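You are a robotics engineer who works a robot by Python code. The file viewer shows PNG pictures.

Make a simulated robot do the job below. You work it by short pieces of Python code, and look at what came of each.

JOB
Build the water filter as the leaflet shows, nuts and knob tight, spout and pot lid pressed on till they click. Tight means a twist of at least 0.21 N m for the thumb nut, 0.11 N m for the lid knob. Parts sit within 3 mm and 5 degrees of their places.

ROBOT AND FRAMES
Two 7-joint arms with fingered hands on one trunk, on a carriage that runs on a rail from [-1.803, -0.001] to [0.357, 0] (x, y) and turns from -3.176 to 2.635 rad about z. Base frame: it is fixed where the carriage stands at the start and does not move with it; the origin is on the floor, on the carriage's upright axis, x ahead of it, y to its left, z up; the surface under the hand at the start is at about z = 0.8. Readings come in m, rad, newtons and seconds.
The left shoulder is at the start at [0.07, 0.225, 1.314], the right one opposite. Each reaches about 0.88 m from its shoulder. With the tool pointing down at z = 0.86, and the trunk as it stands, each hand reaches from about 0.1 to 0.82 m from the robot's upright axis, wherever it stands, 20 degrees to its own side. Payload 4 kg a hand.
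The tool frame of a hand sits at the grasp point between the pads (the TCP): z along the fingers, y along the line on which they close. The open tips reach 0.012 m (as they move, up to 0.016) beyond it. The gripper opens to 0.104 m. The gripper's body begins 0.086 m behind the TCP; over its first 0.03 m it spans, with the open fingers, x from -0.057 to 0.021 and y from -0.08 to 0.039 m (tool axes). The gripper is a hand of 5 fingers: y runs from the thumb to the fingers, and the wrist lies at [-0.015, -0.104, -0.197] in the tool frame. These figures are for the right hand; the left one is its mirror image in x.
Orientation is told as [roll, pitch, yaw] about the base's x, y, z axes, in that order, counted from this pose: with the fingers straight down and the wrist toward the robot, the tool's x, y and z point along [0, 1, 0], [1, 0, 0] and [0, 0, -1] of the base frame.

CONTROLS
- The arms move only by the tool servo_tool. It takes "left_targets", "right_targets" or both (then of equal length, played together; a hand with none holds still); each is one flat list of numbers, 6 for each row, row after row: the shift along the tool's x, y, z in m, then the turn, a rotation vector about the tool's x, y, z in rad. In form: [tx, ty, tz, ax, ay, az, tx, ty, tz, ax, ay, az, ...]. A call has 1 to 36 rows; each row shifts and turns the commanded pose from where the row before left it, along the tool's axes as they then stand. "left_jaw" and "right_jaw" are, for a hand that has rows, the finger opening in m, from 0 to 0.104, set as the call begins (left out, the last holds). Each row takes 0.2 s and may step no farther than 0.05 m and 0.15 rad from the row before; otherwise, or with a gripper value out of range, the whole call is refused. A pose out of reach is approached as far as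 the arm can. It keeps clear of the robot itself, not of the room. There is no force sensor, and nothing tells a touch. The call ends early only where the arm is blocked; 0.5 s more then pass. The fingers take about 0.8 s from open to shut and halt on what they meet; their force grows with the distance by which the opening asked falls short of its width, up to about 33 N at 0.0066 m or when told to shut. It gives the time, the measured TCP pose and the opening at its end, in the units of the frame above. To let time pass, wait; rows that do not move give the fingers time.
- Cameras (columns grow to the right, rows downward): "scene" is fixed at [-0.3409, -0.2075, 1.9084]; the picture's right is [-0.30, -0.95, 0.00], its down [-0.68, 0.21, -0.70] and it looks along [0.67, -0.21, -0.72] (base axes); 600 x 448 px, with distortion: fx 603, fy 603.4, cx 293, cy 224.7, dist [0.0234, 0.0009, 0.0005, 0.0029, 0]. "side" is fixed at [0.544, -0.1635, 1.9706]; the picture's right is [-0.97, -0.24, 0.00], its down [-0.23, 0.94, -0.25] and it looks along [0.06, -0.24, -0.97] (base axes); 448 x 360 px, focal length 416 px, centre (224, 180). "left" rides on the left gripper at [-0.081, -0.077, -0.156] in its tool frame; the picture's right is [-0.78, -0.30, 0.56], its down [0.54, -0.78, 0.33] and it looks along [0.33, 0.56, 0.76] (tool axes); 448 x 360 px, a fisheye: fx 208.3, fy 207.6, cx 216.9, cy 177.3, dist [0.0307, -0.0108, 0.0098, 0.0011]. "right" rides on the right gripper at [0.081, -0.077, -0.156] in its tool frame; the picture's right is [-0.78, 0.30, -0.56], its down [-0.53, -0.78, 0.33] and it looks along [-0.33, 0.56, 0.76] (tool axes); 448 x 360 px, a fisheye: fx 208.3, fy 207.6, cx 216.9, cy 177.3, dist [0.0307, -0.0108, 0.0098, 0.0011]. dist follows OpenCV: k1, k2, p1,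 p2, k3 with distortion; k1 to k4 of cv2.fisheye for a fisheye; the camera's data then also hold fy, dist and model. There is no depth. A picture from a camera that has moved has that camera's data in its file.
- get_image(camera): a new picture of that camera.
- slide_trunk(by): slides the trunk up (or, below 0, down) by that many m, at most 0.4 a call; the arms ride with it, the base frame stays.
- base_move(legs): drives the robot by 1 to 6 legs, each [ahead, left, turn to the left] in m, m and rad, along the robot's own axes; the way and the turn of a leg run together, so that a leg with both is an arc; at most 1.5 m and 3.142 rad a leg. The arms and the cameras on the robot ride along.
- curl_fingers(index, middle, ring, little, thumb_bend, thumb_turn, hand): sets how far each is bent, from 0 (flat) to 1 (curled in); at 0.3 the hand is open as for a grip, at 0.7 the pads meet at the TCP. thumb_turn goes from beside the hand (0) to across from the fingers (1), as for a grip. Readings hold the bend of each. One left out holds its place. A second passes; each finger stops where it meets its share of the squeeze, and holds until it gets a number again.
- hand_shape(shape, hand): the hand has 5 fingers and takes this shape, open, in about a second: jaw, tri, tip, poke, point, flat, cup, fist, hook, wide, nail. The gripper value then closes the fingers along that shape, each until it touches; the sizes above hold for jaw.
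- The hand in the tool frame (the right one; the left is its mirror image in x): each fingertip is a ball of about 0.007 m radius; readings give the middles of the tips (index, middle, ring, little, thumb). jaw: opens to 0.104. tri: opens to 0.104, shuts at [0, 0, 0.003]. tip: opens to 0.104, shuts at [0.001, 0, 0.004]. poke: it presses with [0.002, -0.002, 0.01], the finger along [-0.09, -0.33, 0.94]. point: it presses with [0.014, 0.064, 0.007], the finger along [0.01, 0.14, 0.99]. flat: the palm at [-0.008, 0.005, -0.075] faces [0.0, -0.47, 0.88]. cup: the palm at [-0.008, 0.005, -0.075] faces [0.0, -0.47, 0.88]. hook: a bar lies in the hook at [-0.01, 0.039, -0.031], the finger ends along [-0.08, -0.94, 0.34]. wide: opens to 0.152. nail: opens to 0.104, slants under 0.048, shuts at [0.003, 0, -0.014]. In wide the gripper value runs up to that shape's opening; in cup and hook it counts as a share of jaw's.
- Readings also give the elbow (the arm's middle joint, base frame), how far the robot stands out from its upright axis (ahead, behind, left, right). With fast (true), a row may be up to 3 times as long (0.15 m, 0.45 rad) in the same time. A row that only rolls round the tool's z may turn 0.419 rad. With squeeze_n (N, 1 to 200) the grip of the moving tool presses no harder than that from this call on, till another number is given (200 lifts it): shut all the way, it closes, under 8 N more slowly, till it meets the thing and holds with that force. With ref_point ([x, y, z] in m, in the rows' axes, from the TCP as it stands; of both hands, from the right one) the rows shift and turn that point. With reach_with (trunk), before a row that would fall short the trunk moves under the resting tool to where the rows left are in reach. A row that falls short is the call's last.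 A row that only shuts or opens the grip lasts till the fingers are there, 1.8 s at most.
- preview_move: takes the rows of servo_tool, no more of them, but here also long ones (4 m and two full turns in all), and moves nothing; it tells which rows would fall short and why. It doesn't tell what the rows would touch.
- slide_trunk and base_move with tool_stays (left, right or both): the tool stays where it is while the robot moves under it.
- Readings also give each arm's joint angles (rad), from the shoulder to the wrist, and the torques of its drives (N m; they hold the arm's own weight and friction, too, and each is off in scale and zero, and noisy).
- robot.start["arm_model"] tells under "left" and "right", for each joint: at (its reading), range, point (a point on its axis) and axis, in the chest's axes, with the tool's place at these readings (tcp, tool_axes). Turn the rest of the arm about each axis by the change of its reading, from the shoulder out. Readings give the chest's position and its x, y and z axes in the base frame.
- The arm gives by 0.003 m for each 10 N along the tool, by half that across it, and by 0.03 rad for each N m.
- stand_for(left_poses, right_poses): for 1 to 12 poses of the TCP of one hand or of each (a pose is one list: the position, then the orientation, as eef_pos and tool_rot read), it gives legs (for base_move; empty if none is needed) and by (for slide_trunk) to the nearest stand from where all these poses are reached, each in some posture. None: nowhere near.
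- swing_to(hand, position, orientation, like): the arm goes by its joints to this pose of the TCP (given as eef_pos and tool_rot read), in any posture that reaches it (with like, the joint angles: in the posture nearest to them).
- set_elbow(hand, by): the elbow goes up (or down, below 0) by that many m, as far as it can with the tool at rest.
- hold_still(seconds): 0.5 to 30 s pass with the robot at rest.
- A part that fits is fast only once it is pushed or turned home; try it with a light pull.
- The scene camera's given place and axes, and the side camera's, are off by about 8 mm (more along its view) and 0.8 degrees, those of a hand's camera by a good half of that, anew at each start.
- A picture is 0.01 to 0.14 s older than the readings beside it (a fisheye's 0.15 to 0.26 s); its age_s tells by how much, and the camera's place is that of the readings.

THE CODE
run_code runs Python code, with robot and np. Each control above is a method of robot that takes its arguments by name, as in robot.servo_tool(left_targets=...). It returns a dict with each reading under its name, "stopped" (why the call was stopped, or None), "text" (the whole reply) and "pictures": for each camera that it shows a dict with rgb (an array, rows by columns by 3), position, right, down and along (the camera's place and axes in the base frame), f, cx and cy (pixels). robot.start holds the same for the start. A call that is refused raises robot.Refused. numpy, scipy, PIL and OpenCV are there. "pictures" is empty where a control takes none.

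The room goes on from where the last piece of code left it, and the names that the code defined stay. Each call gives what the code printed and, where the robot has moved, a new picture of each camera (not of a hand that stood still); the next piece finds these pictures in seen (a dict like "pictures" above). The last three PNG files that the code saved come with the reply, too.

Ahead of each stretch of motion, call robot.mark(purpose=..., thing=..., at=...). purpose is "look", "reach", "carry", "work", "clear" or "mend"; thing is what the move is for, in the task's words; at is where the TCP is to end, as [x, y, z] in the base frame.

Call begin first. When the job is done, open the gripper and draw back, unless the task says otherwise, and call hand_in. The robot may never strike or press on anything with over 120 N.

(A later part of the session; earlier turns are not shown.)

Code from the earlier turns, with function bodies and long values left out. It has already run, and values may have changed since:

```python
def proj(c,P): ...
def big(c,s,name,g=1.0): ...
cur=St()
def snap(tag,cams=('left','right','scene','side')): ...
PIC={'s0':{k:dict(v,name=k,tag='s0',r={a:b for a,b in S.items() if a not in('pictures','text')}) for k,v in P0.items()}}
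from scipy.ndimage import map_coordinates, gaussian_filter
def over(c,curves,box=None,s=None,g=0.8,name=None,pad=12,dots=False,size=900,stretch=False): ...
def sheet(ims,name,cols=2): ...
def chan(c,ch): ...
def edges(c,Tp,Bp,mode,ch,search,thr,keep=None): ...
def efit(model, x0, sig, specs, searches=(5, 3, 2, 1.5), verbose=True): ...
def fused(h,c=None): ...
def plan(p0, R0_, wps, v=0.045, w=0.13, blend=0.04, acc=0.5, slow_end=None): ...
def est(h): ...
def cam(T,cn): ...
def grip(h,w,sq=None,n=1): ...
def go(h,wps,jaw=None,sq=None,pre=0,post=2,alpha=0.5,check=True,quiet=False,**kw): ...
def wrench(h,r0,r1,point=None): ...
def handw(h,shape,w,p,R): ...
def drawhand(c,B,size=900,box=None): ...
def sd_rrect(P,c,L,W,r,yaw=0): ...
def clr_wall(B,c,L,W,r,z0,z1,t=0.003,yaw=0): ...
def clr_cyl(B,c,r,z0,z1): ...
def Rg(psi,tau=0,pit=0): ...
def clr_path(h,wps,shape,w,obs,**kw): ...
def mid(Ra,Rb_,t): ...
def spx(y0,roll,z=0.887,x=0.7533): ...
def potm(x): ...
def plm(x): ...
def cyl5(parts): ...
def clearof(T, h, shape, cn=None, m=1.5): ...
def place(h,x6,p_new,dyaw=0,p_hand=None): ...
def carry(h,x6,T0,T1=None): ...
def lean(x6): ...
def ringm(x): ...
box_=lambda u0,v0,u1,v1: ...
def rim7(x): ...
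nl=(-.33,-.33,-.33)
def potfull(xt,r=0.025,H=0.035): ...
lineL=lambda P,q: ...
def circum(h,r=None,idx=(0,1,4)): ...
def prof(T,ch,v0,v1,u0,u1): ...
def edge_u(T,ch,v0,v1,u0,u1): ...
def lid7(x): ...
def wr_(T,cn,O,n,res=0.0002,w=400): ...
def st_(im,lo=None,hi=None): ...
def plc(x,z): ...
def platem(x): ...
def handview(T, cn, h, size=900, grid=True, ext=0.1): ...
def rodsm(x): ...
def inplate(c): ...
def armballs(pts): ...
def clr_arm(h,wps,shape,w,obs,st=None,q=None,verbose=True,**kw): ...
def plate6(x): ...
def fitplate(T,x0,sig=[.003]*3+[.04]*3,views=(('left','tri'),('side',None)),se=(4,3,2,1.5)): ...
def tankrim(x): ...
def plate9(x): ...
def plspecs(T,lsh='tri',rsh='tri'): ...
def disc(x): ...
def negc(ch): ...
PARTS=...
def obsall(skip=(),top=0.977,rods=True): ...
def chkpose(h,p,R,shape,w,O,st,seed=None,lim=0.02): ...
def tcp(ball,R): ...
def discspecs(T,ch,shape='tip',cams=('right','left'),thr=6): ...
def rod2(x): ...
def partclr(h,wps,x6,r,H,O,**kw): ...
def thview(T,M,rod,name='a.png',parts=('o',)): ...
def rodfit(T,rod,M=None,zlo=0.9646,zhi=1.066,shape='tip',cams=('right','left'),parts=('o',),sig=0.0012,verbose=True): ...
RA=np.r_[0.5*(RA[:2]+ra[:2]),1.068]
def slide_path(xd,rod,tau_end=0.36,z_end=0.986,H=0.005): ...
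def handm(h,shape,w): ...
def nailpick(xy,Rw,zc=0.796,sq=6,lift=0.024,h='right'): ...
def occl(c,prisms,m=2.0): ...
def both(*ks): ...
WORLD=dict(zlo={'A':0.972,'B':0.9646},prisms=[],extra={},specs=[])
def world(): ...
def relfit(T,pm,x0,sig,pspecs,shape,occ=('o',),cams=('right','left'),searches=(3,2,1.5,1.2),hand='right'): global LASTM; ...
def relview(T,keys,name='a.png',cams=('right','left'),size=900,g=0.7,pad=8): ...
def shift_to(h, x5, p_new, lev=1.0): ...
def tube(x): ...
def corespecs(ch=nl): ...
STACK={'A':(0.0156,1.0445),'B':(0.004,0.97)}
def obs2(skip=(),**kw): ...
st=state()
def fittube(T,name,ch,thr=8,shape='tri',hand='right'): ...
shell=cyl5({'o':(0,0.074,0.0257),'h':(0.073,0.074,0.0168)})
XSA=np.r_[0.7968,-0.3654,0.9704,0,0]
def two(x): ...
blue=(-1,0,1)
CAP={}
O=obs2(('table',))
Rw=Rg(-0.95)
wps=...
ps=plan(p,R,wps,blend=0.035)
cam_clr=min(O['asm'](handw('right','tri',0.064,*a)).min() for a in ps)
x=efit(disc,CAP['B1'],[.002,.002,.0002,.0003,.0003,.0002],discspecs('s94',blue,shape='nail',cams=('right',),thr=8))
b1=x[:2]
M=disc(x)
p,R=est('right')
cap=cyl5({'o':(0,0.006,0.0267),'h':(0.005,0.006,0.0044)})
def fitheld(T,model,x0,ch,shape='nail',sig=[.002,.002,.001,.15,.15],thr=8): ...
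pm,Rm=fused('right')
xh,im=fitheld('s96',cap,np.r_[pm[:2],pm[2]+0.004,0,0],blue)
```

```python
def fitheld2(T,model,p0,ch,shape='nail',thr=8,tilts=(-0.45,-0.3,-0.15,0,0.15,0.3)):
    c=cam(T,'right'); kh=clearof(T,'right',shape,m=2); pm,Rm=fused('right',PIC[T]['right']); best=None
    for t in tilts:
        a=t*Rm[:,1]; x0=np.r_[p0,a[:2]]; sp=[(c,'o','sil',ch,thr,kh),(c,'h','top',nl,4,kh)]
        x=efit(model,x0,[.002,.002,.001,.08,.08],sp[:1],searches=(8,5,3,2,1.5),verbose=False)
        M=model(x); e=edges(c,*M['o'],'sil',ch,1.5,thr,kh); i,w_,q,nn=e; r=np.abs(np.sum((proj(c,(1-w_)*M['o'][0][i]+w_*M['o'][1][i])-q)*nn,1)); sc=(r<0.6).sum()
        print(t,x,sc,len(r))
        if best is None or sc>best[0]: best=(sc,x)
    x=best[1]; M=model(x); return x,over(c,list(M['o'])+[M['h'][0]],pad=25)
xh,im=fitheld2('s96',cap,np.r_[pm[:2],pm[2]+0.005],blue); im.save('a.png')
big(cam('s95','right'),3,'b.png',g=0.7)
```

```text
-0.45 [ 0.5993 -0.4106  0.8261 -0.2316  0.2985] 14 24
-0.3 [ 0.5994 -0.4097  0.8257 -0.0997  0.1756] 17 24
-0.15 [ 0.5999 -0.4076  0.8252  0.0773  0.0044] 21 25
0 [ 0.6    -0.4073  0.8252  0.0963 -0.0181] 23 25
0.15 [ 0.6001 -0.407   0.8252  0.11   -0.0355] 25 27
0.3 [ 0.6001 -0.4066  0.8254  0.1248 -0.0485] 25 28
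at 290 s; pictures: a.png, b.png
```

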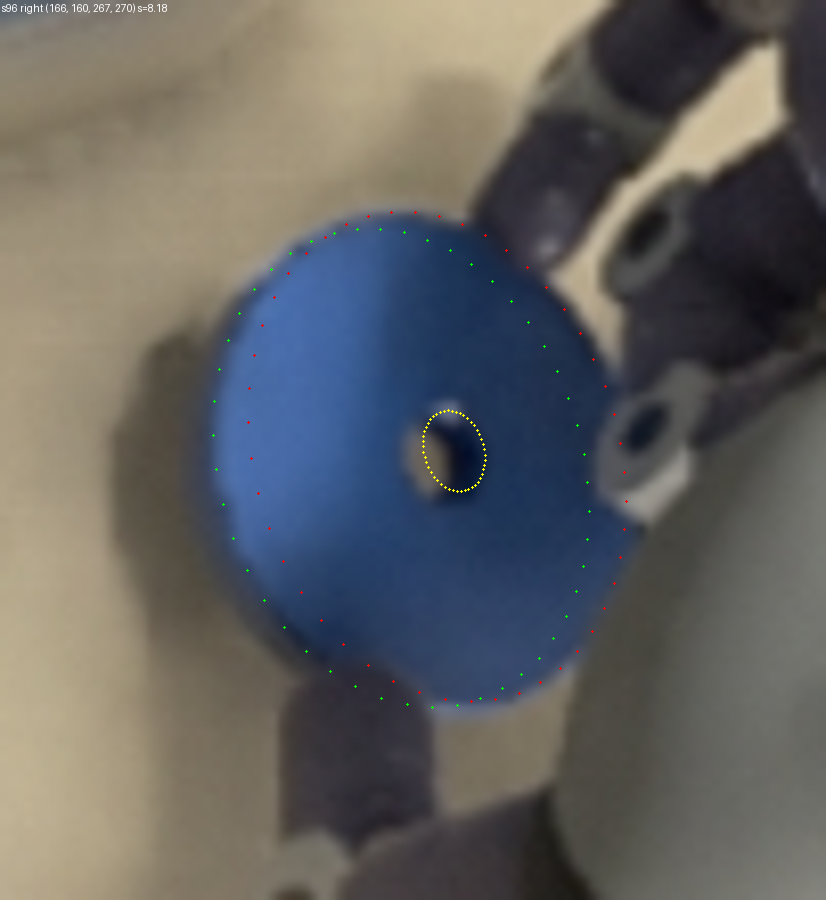

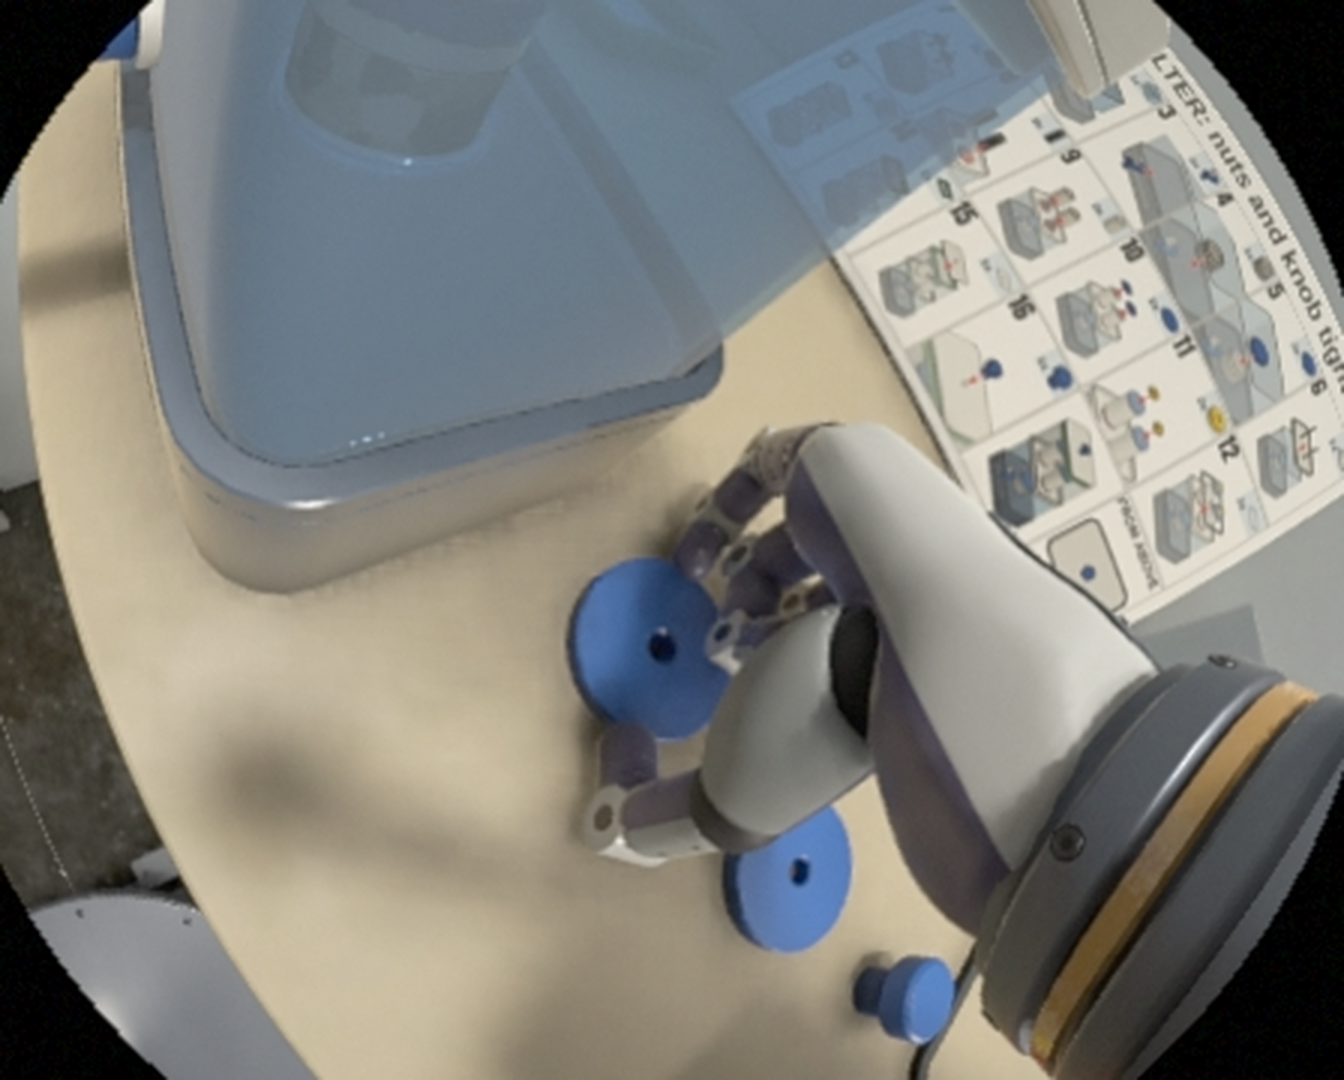

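```python
del PARTS['B1']
xh=np.r_[0.6000,-0.4062,0.8254,0,0]
p,R=est('right'); O=obs2(('table',))
pA,RA_=place('right',np.r_[xh,0],np.r_[RA[:2],1.076],dyaw=0.35)
wps=[(p+[-0.012,-0.004,0.06],R),(np.r_[b1+[-0.02,-0.01],1.0],R),(np.r_[0.63,-0.41,1.105],mid(R,RA_,0.4)),(pA+[-0.04,-0.01,0.02],RA_),(pA,RA_)]
q=clr_arm('right',wps,'nail',0.05,O,blend=0.035)
partclr('right',wps,xh,0.0267,0.006,O,blend=0.035)
```

```text
right ikerr 0.000 qend [ 1.23  0.29 -1.39  1.69  0.66 -1.44  1.2 ] q6 max 1.83 q4 max 2.26 elb [ 0.43 -0.48  1.24] {'stand': (0.027, 5, array([ 0.597, -0.405,  0.83 ])), 'asm': (0.023, 1, array([ 0.597, -0.405,  0.83 ])), 'floor': (0.023, 1, array([ 0.597, -0.405,  0.83 ])), 'rodA': (0.023, 8, array([ 0.787, -0.368,  1.075])), 'rodB': (0.028, 61, array([ 0.751, -0.377,  1.088])), 'stA': (0.032, 8, array([ 0.796, -0.366,  1.071])), 'stB': (0.039, 63, array([ 0.796, -0.366,  1.071]))}
part {'stand': (0.026, array([ 0.598, -0.405,  0.825])), 'rodA': (0.018, array([ 0.783, -0.369,  1.077])), 'rodB': (0.029, array([ 0.747, -0.378,  1.09 ]))}
at 290 s; pictures: none, as the robot has not moved
```

```python
go('right',wps,blend=0.035,v=0.04,post=3,alpha=0.5,slow_end=0.25)
snap('s97')
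XSB=np.r_[0.7101,-0.3651,0.9704,0,0]
WORLD['prisms']=[shell(XSA)['o'],shell(XSB)['o']]
WORLD['extra']={'hA':shell(XSA)['h'],'hB':shell(XSB)['h']}
WORLD['specs']=[('hA','top',nl,10),('hB','top',nl,10)]
WORLD['zlo']={'A':1.052,'B':1.052}
x0=lean(carry('right',xh,'s96','s97')); print(x0)
CSP=[('o','sil',blue,8)]
x5=relfit('s97',cap,x0,[.002,.002,.0015,.1,.1],CSP,'nail',searches=(4,3,2,1.5,1.2))
print('off mm',np.round(1000*(x5[:3]-np.r_[RA[:2],1.068]),1))
relview('s97',['o','h','rodA','hA'],pad=15,g=0.7)
```

```text
right 17 rows; at [ 0.7977 -0.3652  1.0695] err mm [ 2.   0.6 -1.1] rot [3. 0. 9.] w 0.0507 q [0.977, 0.211, -1.079, 1.689, 0.447, -1.574, 0.96] elb [0.426, -0.4446, 1.1659] tq [15.42, -2.08, 7.32, 4.62, -0.62, 0.54, 0.24]
[ 0.7981 -0.3649  1.0749  0.0029  0.0004]
s97 part [ 0.798  -0.3689  1.0736 -0.0492 -0.0054] cam d [ 0.3  1.7  2.   2.5 -0.3  0.7  0.1  1.2  0.4  0.4  0.5 -0.5]
off mm [ 1.9 -3.4  5.6]
at 293 s; pictures: scene, right, side, a.png
```

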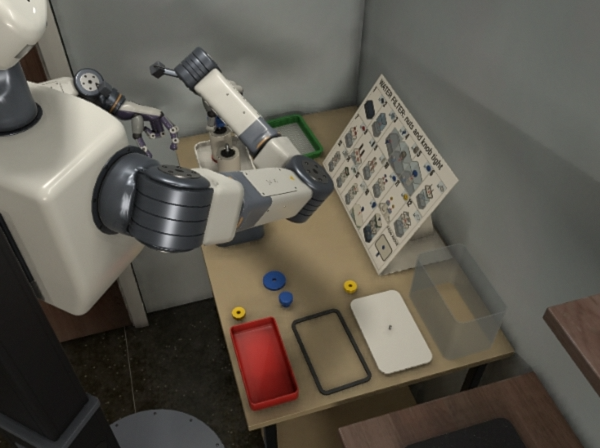

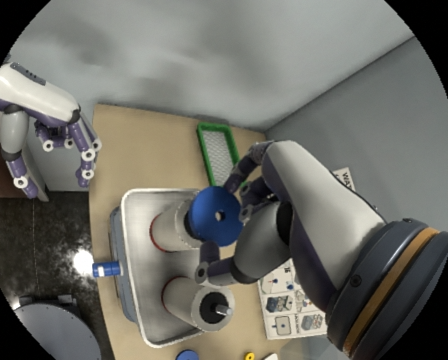

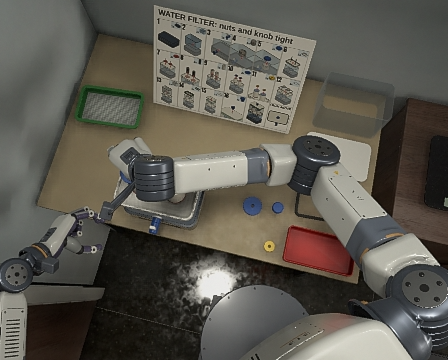

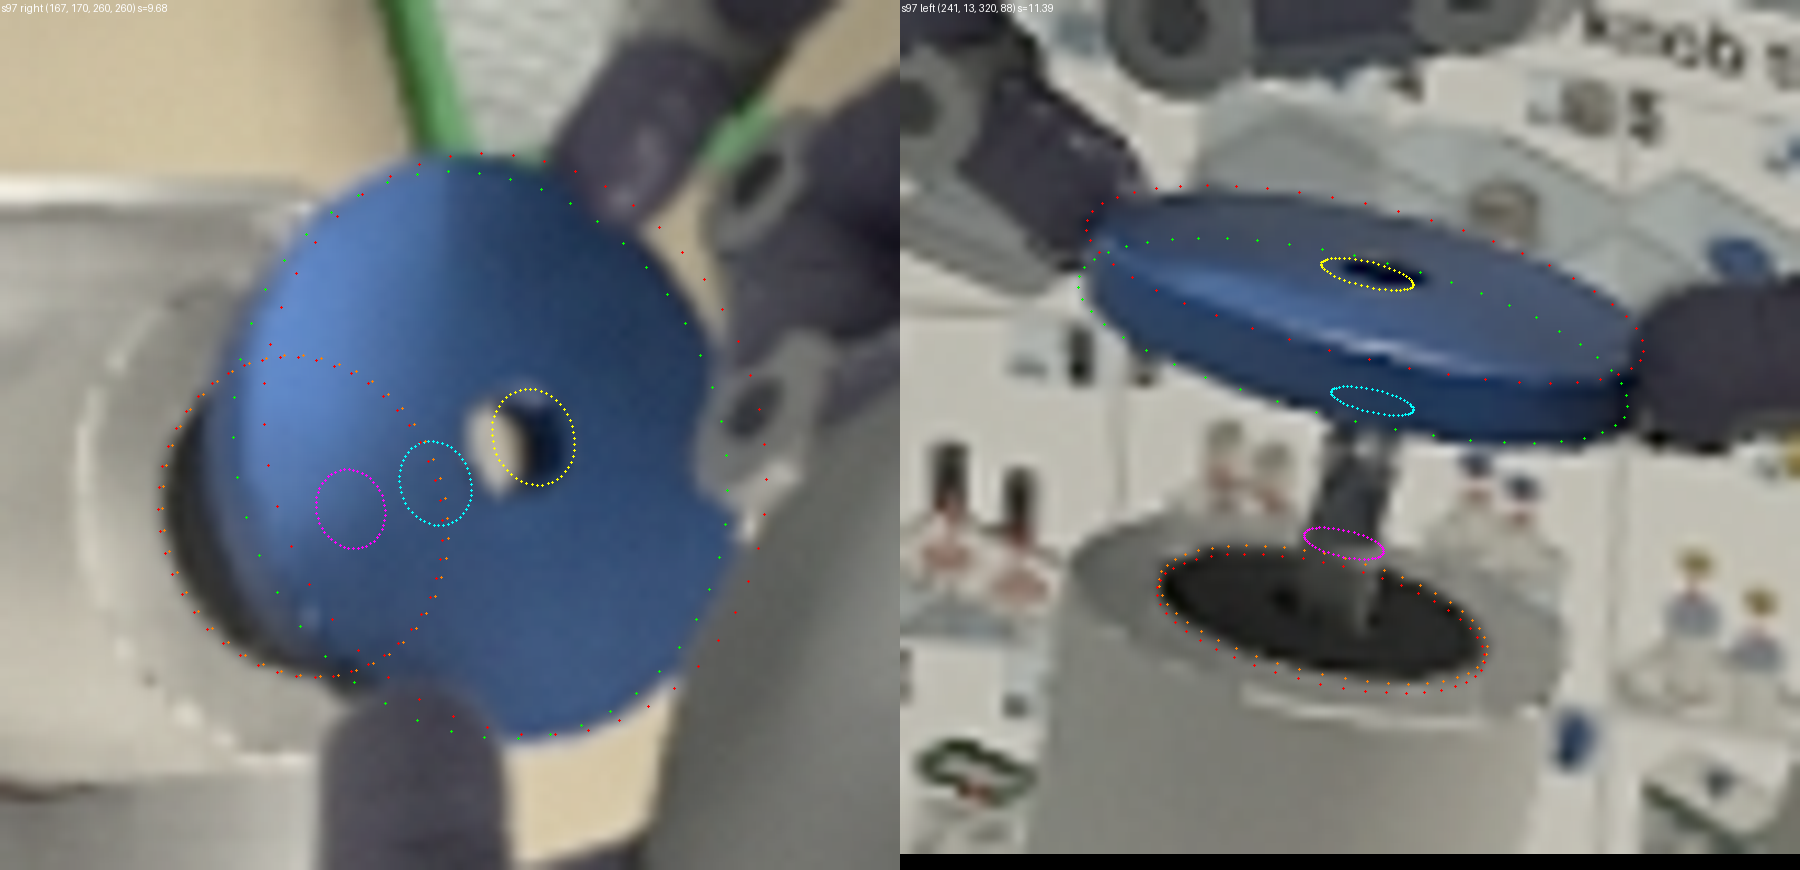

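```python
_chan0=chan
def chan(c,ch):
    if isinstance(ch,str) and ch in('bn','-bn','yn','-yn','gn','-gn'):
        key='_ch_'+ch; s_=PIC[c['tag']][c['name']]
        if key not in s_:
            I=gaussian_filter(c['rgb'].astype(float),(0.5,0.5,0)); r,g,b=I[...,0],I[...,1],I[...,2]
            v={'bn':b-r,'yn':0.5*(r+g)-b,'gn':g-0.5*(r+b)}[ch.strip('-')]*300/(r+g+b+40)
            s_[key]=-v if ch[0]=='-' else v
        return s_[key]
    return _chan0(c,ch)
ims=[]
for cn in ('right','left'):
    c=dict(cam('s97',cn)); v=np.clip(128+1.2*chan(c,'bn'),0,255).astype(np.uint8); c['rgb']=np.dstack([v]*3)
    ims.append(over(c,list(LASTM['o@'+cn])+[LASTM['h@'+cn][0]],pad=10,g=1,size=700))
sheet(ims,'b.png')
cap=cyl5({'o':(0,0.006,0.0267),'h':(0.005,0.006,0.005)})
CSP=[('o','sil','bn',8),('o','sil',nl,10)]
x5=relfit('s97',cap,x0+[0.0005,-0.002,-0.001,0,0],[.002,.002,.0015,.1,.1],CSP,'nail',searches=(4,3,2,1.5,1.2))
print('off mm',np.round(1000*(x5[:3]-np.r_[RA[:2],1.068]),1))
relview('s97',['o','h','rodA','hA'],pad=15,g=0.7)
```

```text
s97 part [ 0.7976 -0.366   1.0738 -0.034  -0.01  ] cam d [ 0.2  1.8  1.9  2.3 -0.6  0.8  0.2  1.2  0.5  0.5  0.5 -0.5]
off mm [ 1.5 -0.5  5.8]
at 293 s; pictures: b.png, a.png
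```

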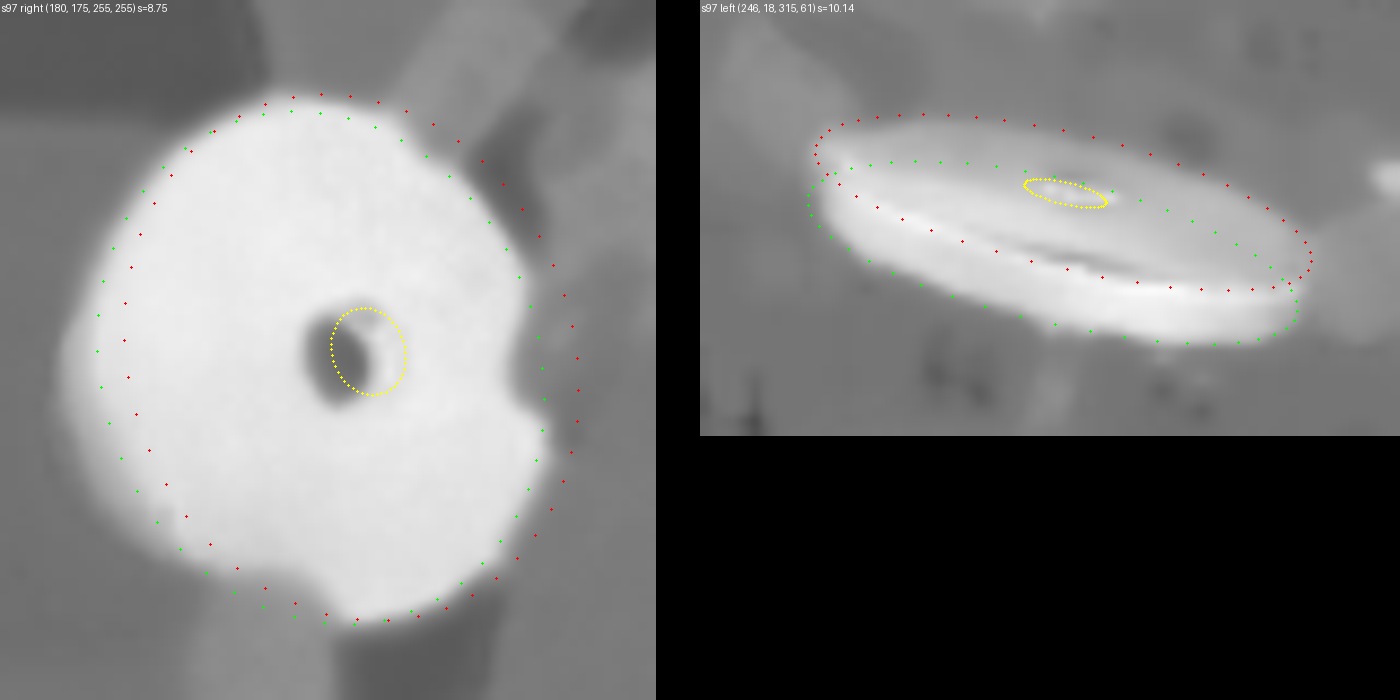

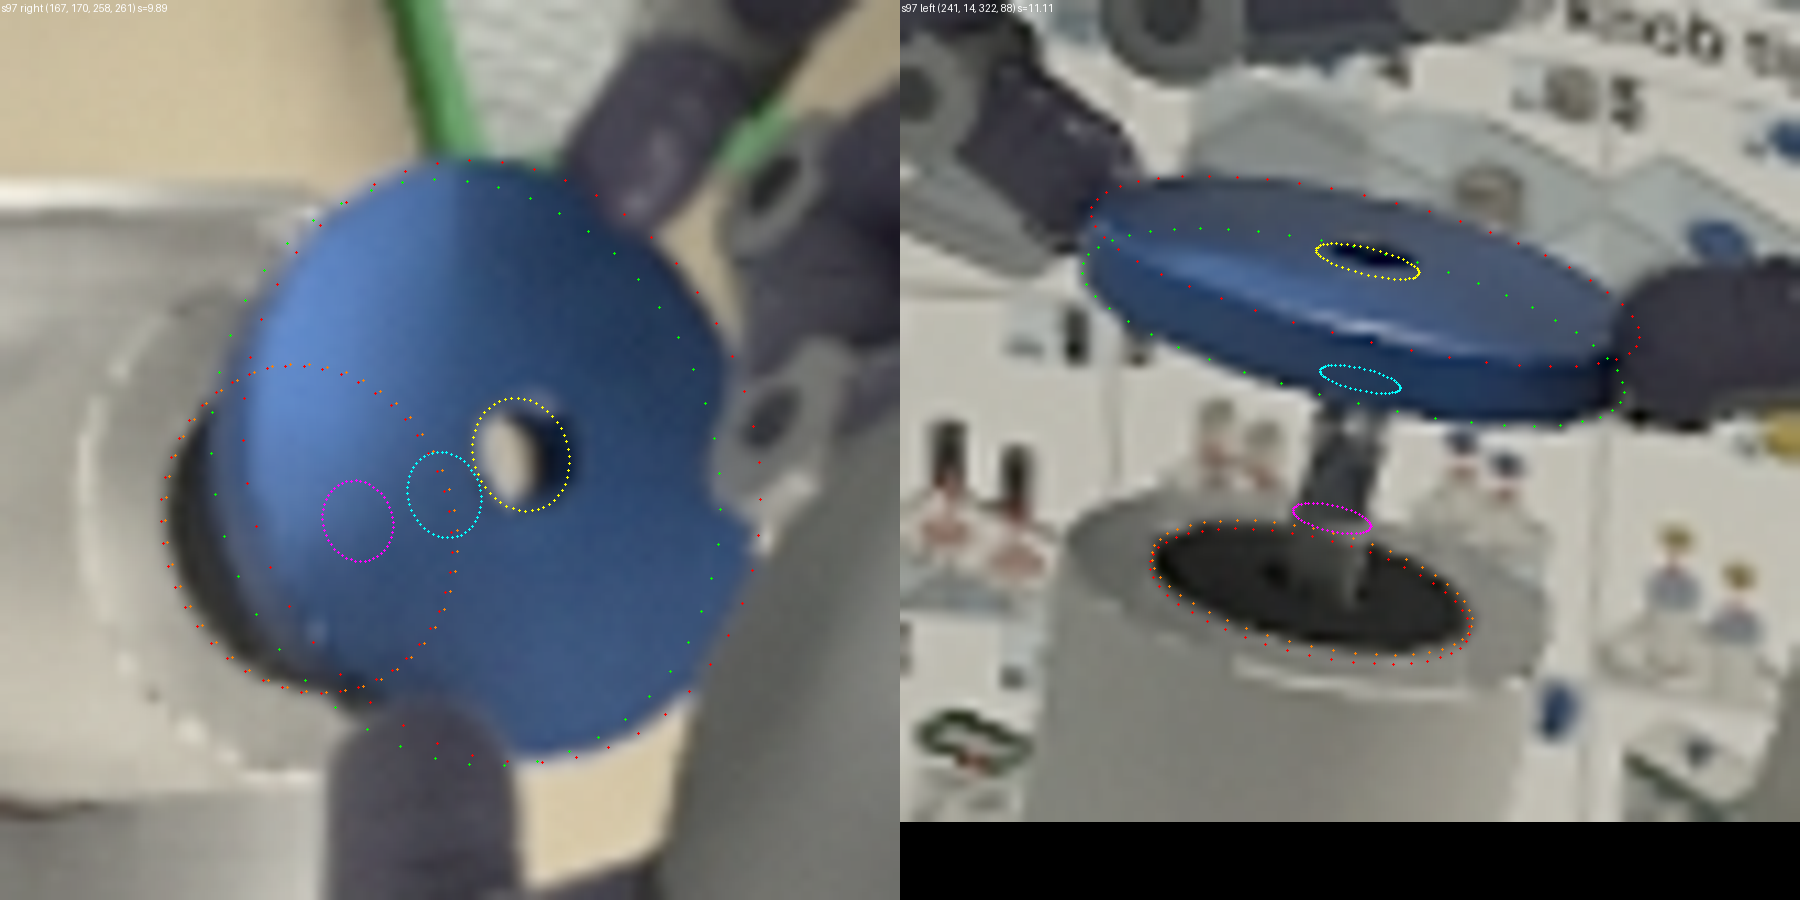

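```python
r0=cur.r
p1,R1=shift_to('right',x5,np.r_[RA[:2]+[0,0.0002],1.0715],lev=0.5)
go('right',[(p1,R1),(p1+[0,0,-0.0065],R1)],v=0.0022,w=0.02,acc=1,blend=0,post=2,alpha=0)
print(wrench('right',r0,cur.r))
snap('s98',('left','right'))
x0=lean(carry('right',x5,'s97','s98')); print(x0)
x5b=relfit('s98',cap,x0,[.002,.002,.002,.1,.1],CSP,'nail',searches=(4,3,2,1.5,1.2))
print('off mm',np.round(1000*(x5b[:3]-np.r_[RA[:2],1.068]),1))
relview('s98',['o','h','rodA','hA'],pad=15,g=0.7)
```

```text
right 7 rows; at [ 0.7939 -0.3653  1.0614] err mm [-1.3 -0.5  0.1] rot [ 2.  4. -2.] w 0.051 q [0.962, 0.216, -1.077, 1.691, 0.452, -1.573, 0.965] elb [0.4188, -0.4452, 1.1601] tq [15.57, -2.03, 6.6, 4.31, -0.31, 0.14, 0.15]
[-1.34  0.44 -0.5  -0.01  0.17 -0.  ]
[ 0.7938 -0.3662  1.0657 -0.0168 -0.0009]
s98 part [ 0.795  -0.365   1.0667  0.0635 -0.0277] cam d [-0.1  1.1  1.2  0.9  0.7  1.5  0.2  1.2  0.5  0.4  0.2 -0.4]
off mm [-1.1  0.5 -1.3]
at 295 s; pictures: scene, right, side, a.png
```

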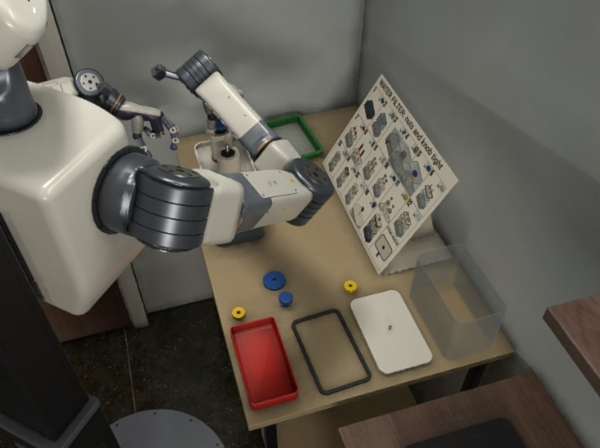

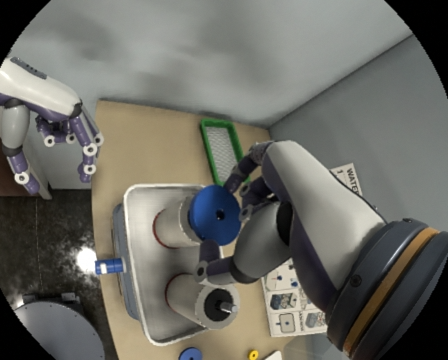

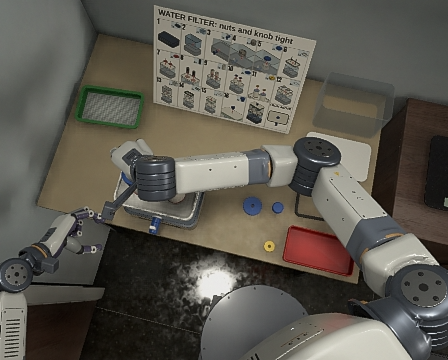

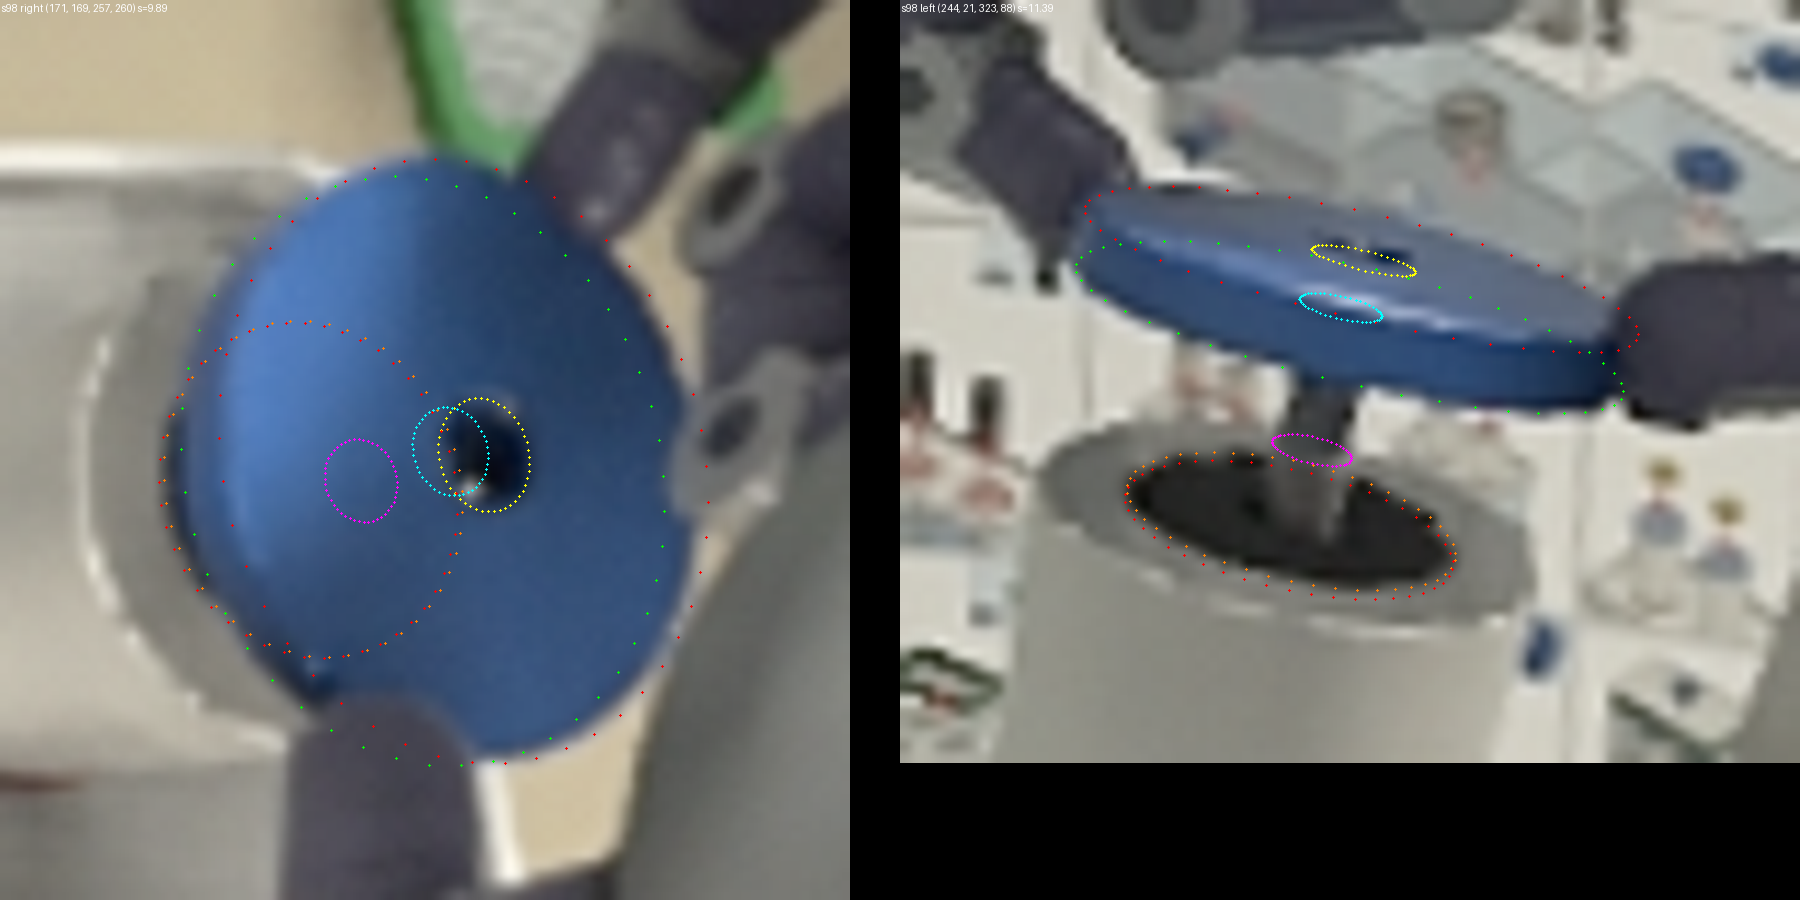

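```python
r0=cur.r
p,R=est('right'); p1=p+[0.0013,0.0003,0]
go('right',[(p1,R),(p1+[0,0,-0.004],R)],v=0.0014,acc=1,blend=0,post=2,alpha=0)
print(wrench('right',r0,cur.r))
snap('s99',('left','right'))
x0=lean(carry('right',x5b,'s98','s99')); print(x0)
x5c=relfit('s99',cap,x0,[.002,.002,.002,.1,.1],CSP,'nail',searches=(4,3,2,1.5,1.2))
print('off mm',np.round(1000*(x5c[:3]-np.r_[RA[:2],1.068]),1))
relview('s99',['o','h','rodA','hA'],pad=15,g=0.7)
```

```text
right 6 rows; at [ 0.7947 -0.365   1.0585] err mm [-1.8 -0.5  1.3] rot [ 2.  3. -0.] w 0.0509 q [0.958, 0.215, -1.079, 1.684, 0.447, -1.566, 0.965] elb [0.4205, -0.4437, 1.159] tq [16.02, -2.41, 7.06, 4.15, -0.53, 0.43, 0.19]
[ 1.85 -0.5   0.26  0.01  0.04 -0.  ]
[ 0.7959 -0.3647  1.0639  0.0633 -0.0286]
s99 part [ 0.7953 -0.3653  1.0629  0.0203  0.005 ] cam d [-0.1  0.9  1.5  0.6  0.3  1.4 -0.1  1.2  0.5  0.4  0.3 -0.5]
off mm [-0.9  0.2 -5.1]
at 296 s; pictures: scene, right, side, a.png
```

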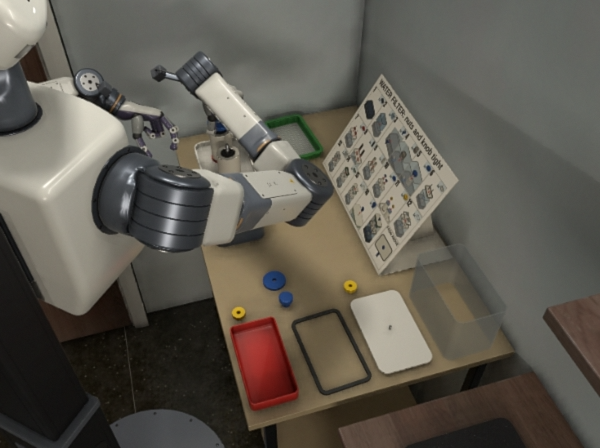

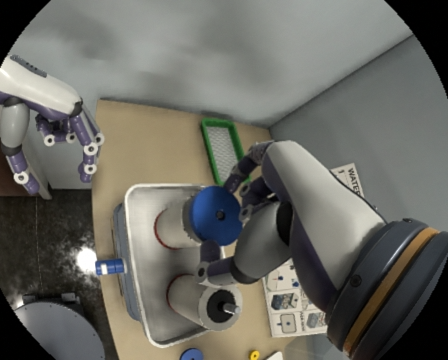

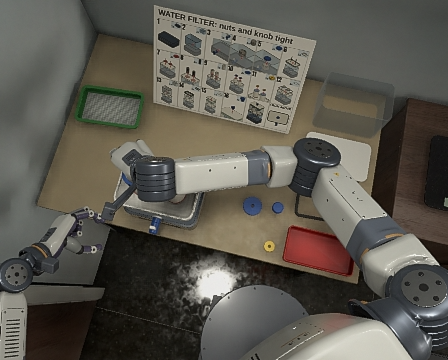

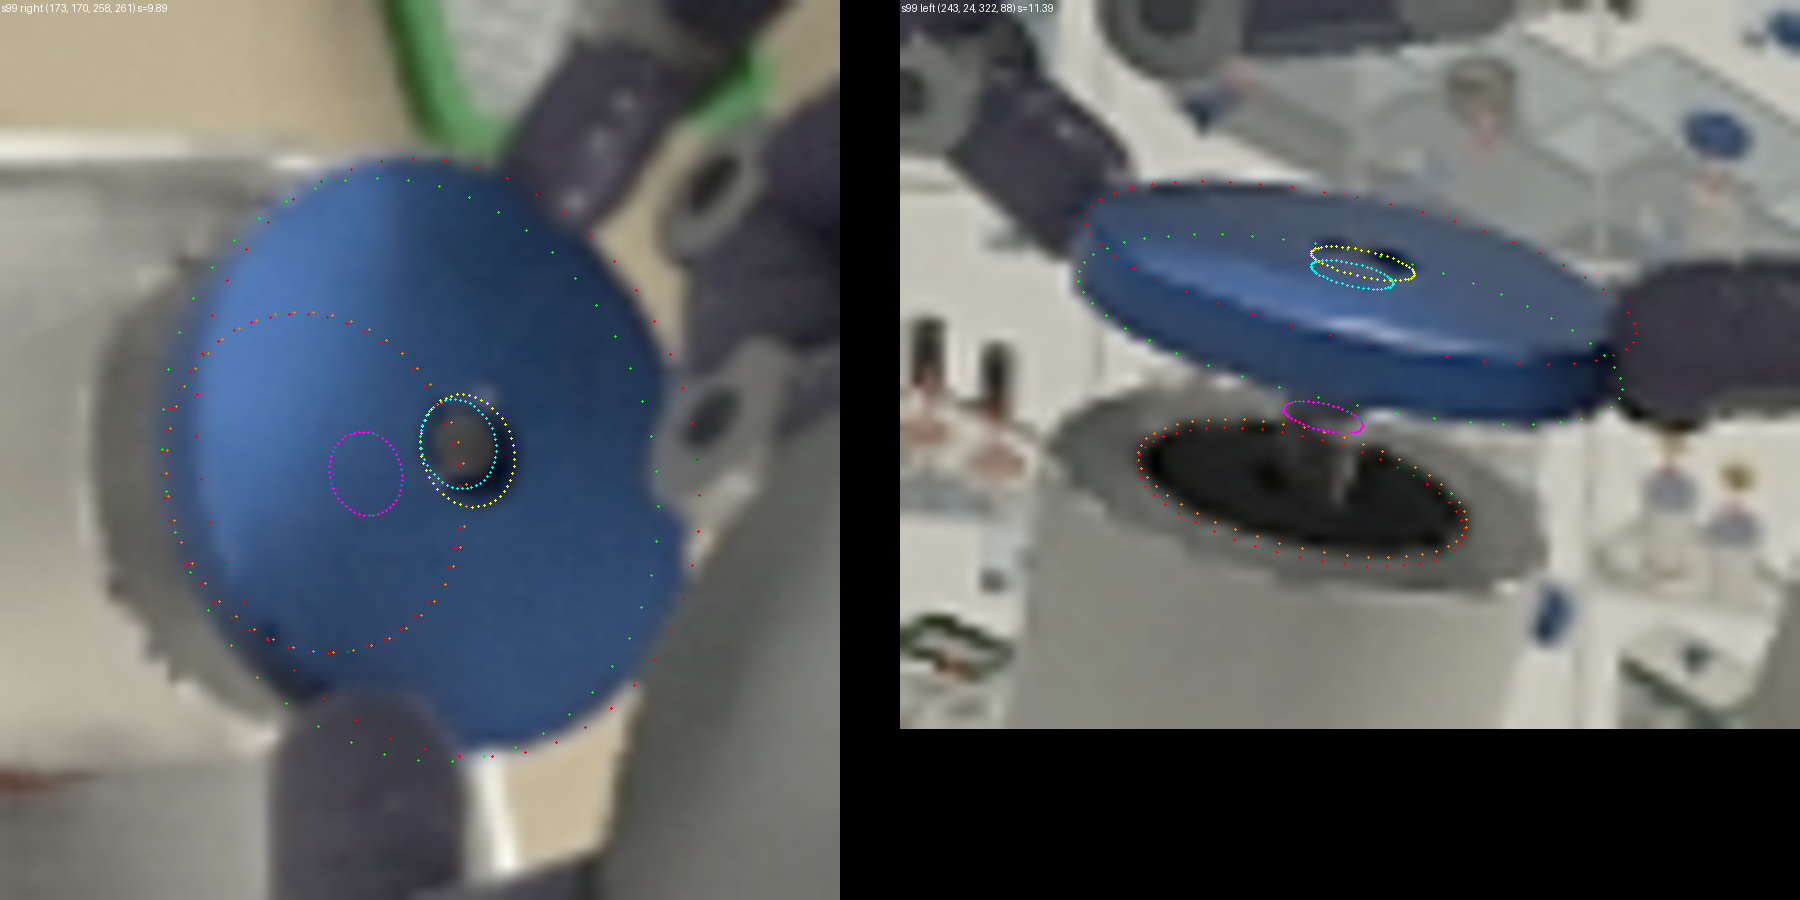

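```python
r0=cur.r
p,R=est('right'); p2=p+[0.0006,0,1.0443-x5c[2]]
go('right',[(p2,R)],v=0.005,blend=0,post=2,alpha=0)
print(wrench('right',r0,cur.r))
snap('s100',('left','right'))
x0=lean(carry('right',x5c,'s99','s100')); print(x0)
WORLD['extra']={'hB':shell(XSB)['h']}; WORLD['specs']=[('hB','top',nl,10)]
x5d=relfit('s100',cap,x0,[.002,.002,.002,.1,.1],CSP,'nail',searches=(4,3,2,1.5,1.2),occ=('h',))
print('off mm',np.round(1000*(x5d[:3]-np.r_[RA[:2],1.0445]),1))
relview('s100',['o','h','rodA'],pad=15,g=0.7)
```

```text
right 7 rows; at [ 0.7954 -0.3647  1.0397] err mm [-1.7 -0.2  1. ] rot [ 1.  2. -2.] w 0.0504 q [0.929, 0.216, -1.094, 1.667, 0.421, -1.525, 0.969] elb [0.4171, -0.4388, 1.1525] tq [14.33, -1.68, 5.91, 4.18, -0.34, 0.18, 0.22]
[-1.52  0.86 -2.4  -0.13 -0.22 -0.08]
[ 0.796  -0.3651  1.044   0.0202  0.0038]
s100 part [ 0.7956 -0.3654  1.0452 -0.008   0.0062] cam d [ 0.1  1.1  1.   1.4  0.5  2.   0.2  1.3  0.5  0.2  0.2 -0.1]
off mm [-0.5  0.2  0.7]
at 298 s; pictures: scene, right, side, a.png
```

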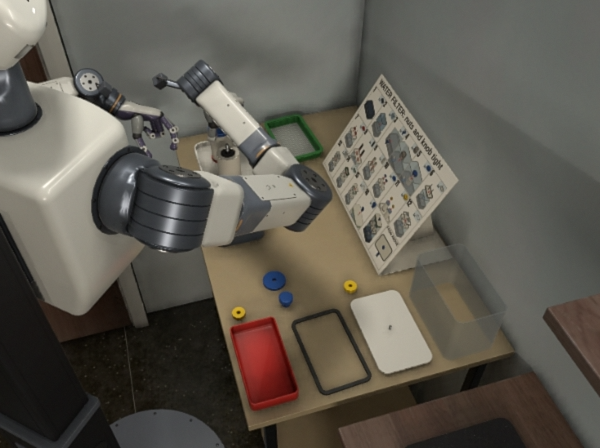

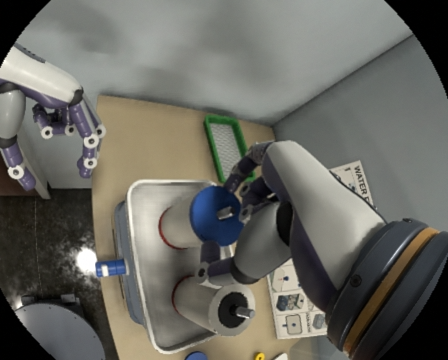

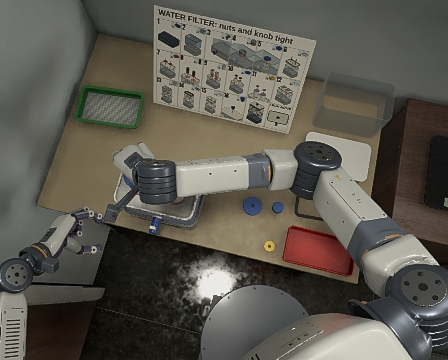

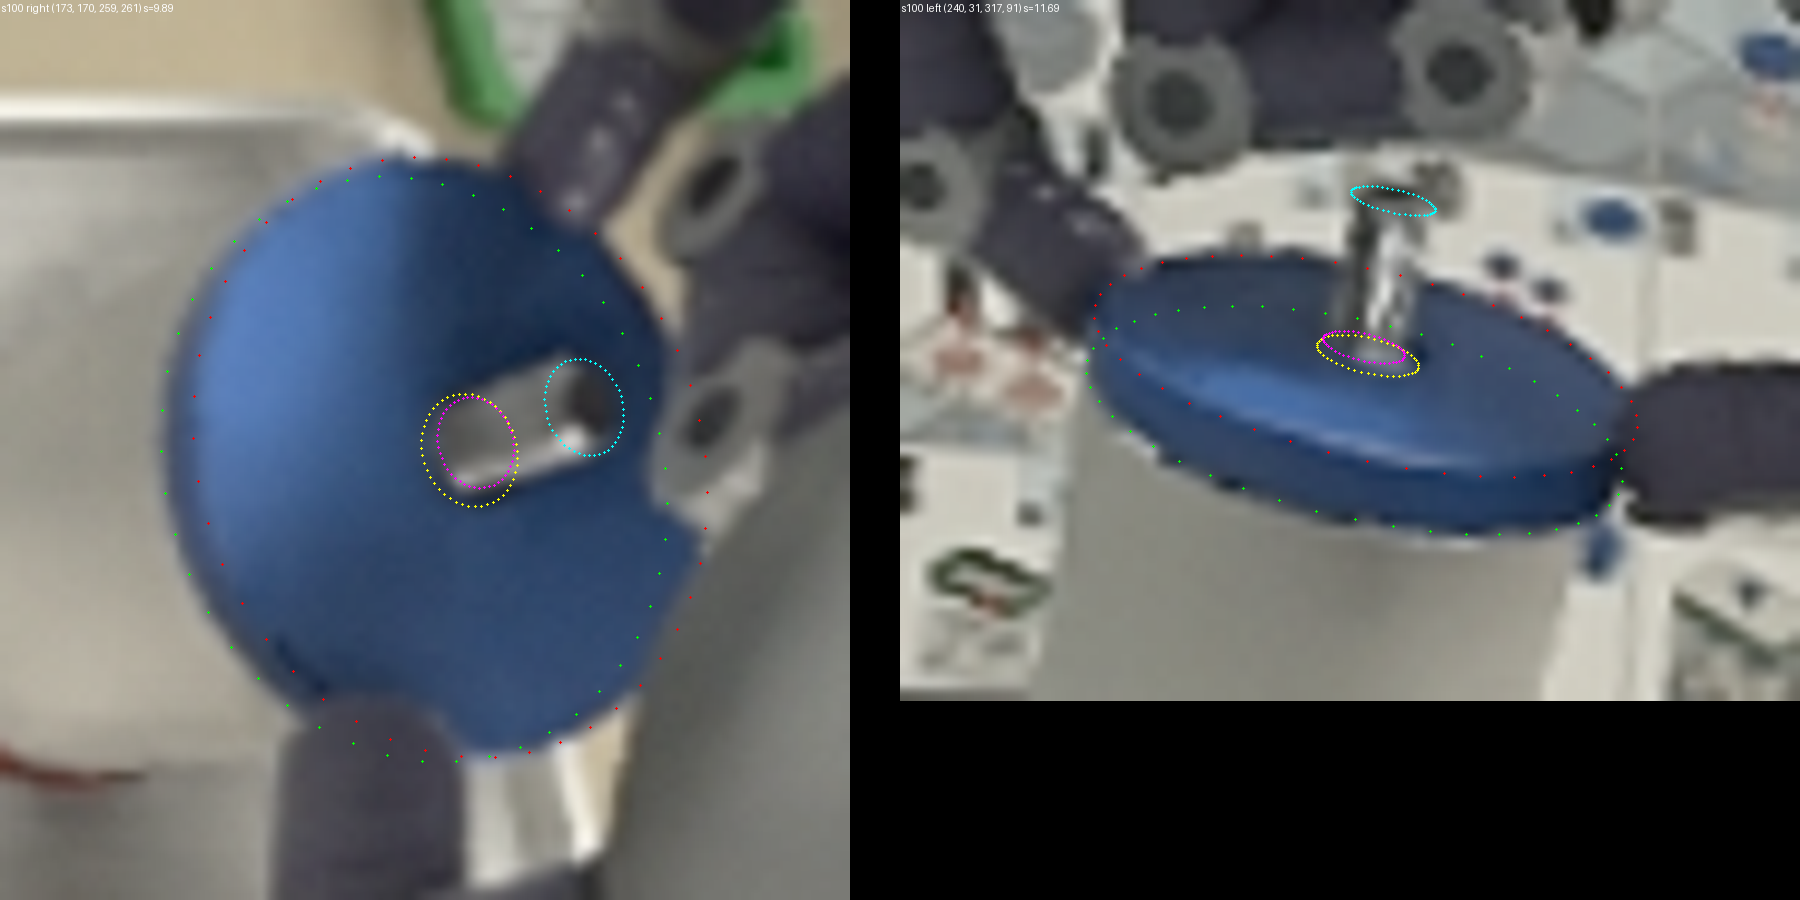

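```python
STACK['A']=(0.027,1.0512)
p,R=est('right'); O=obs2(('table',))
Rw=Rg(-0.8); b2=CAP['B2'][:2]
wps=[(np.r_[p[:2],1.10],R),(np.r_[0.66,-0.41,1.10],mid(R,Rw,0.7)),(np.r_[b2+[0.01,0],0.95],Rw),(np.r_[b2,0.86],Rw),(np.r_[b2,0.814],Rw)]
q=clr_arm('right',wps,'nail',0.062,O,blend=0.03)
print(chkpose('right',np.r_[b2,0.797],Rw,'nail',0.056,O,st,lim=0.03))
robot.mark(purpose='clear',thing='first blue cap',at=[0.796,-0.365,1.09])
grip('right',0.062,n=1)
robot.mark(purpose='reach',thing='second blue cap',at=[float(b2[0]),float(b2[1]),0.798])
go('right',wps,blend=0.03,post=2,alpha=0.5,v=0.048,slow_end=0.3)
snap('s101')
x=efit(disc,CAP['B2'],[.002,.002,.0002,.0003,.0003,.0002],discspecs('s101',blue,shape='nail',cams=('right',),thr=8)); b2=x[:2]
M=disc(x); over(cam('s101','right'),list(M['o'])+[M['h'][0]],pad=40,name='a.png'); print(fused('right'),cur.r['right_fingertips'])
```

```text
right ikerr 0.000 qend [ 0.14  0.79 -1.    1.96 -0.1  -1.08  1.27] q6 max 1.58 q4 max 2.31 elb [ 0.13 -0.41  1.1 ] {'rodA': (0.011, 14, array([ 0.797, -0.364,  1.048])), 'rodB': (0.03, 60, array([ 0.735, -0.385,  1.1  ])), 'B2': (0.008, 60, array([ 0.513, -0.411,  0.814])), 'K': (0.032, 61, array([ 0.513, -0.411,  0.814])), 'stA': (0.004, 8, array([ 0.797, -0.364,  1.048])), 'stB': (0.022, 63, array([ 0.797, -0.364,  1.048]))}
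('ik 0.000', array([ 0.24,  0.81, -1.16,  1.9 , -0.12, -1.05,  1.39]), array([ 0.14, -0.43,  1.11]), {'B2': (0.001, 60), 'K': (0.023, 35)})
right grip w 0.062 tips [[0.0002, 0.038, -0.003], [-0.0087, -0.0044, -0.0489], [-0.0244, -0.007, -0.0583], [-0.0366, -0.0069, -0.0665], [-0.0001, -0.0378, -0.0043]] bend [0.49, 0.94, 0.97, 0.99, 0.38, 1.0] pos [0.7953, -0.3644, 1.0393] None
right 16 rows; at [ 0.5131 -0.4096  0.8135] err mm [ 0.2  1.8 -0.5] rot [ 4. -1. -1.] w 0.0623 q [0.258, 0.843, -1.169, 1.963, -0.096, -1.087, 1.395] elb [0.1384, -0.4328, 1.1176] tq [6.19, 5.42, 5.25, 5.96, -0.59, 0.1, 0.23]
x [ 0.5134 -0.4115  0.8073  0.0265  0.0043  0.8009] 
sd [0.0001 0.0002 0.0002 0.0001 0.0001 0.0002] 
 [('s101', 'right', 'o', 48, 0.12), ('s101', 'right', 'h', 38, 0.1)]
(array([ 0.5131, -0.4096,  0.8135]), array([[ 0.7177,  0.6963,  0.0013],
       [ 0.6963, -0.7177,  0.0036],
       [ 0.0034, -0.0017, -1.    ]])) [[0.0002, 0.038, -0.003], [-0.0091, -0.0044, -0.0472], [-0.0249, -0.007, -0.0557], [-0.0361, -0.0081, -0.0616], [0.0001, -0.0393, -0.004]]
at 302 s; pictures: scene, right, side, a.png
```

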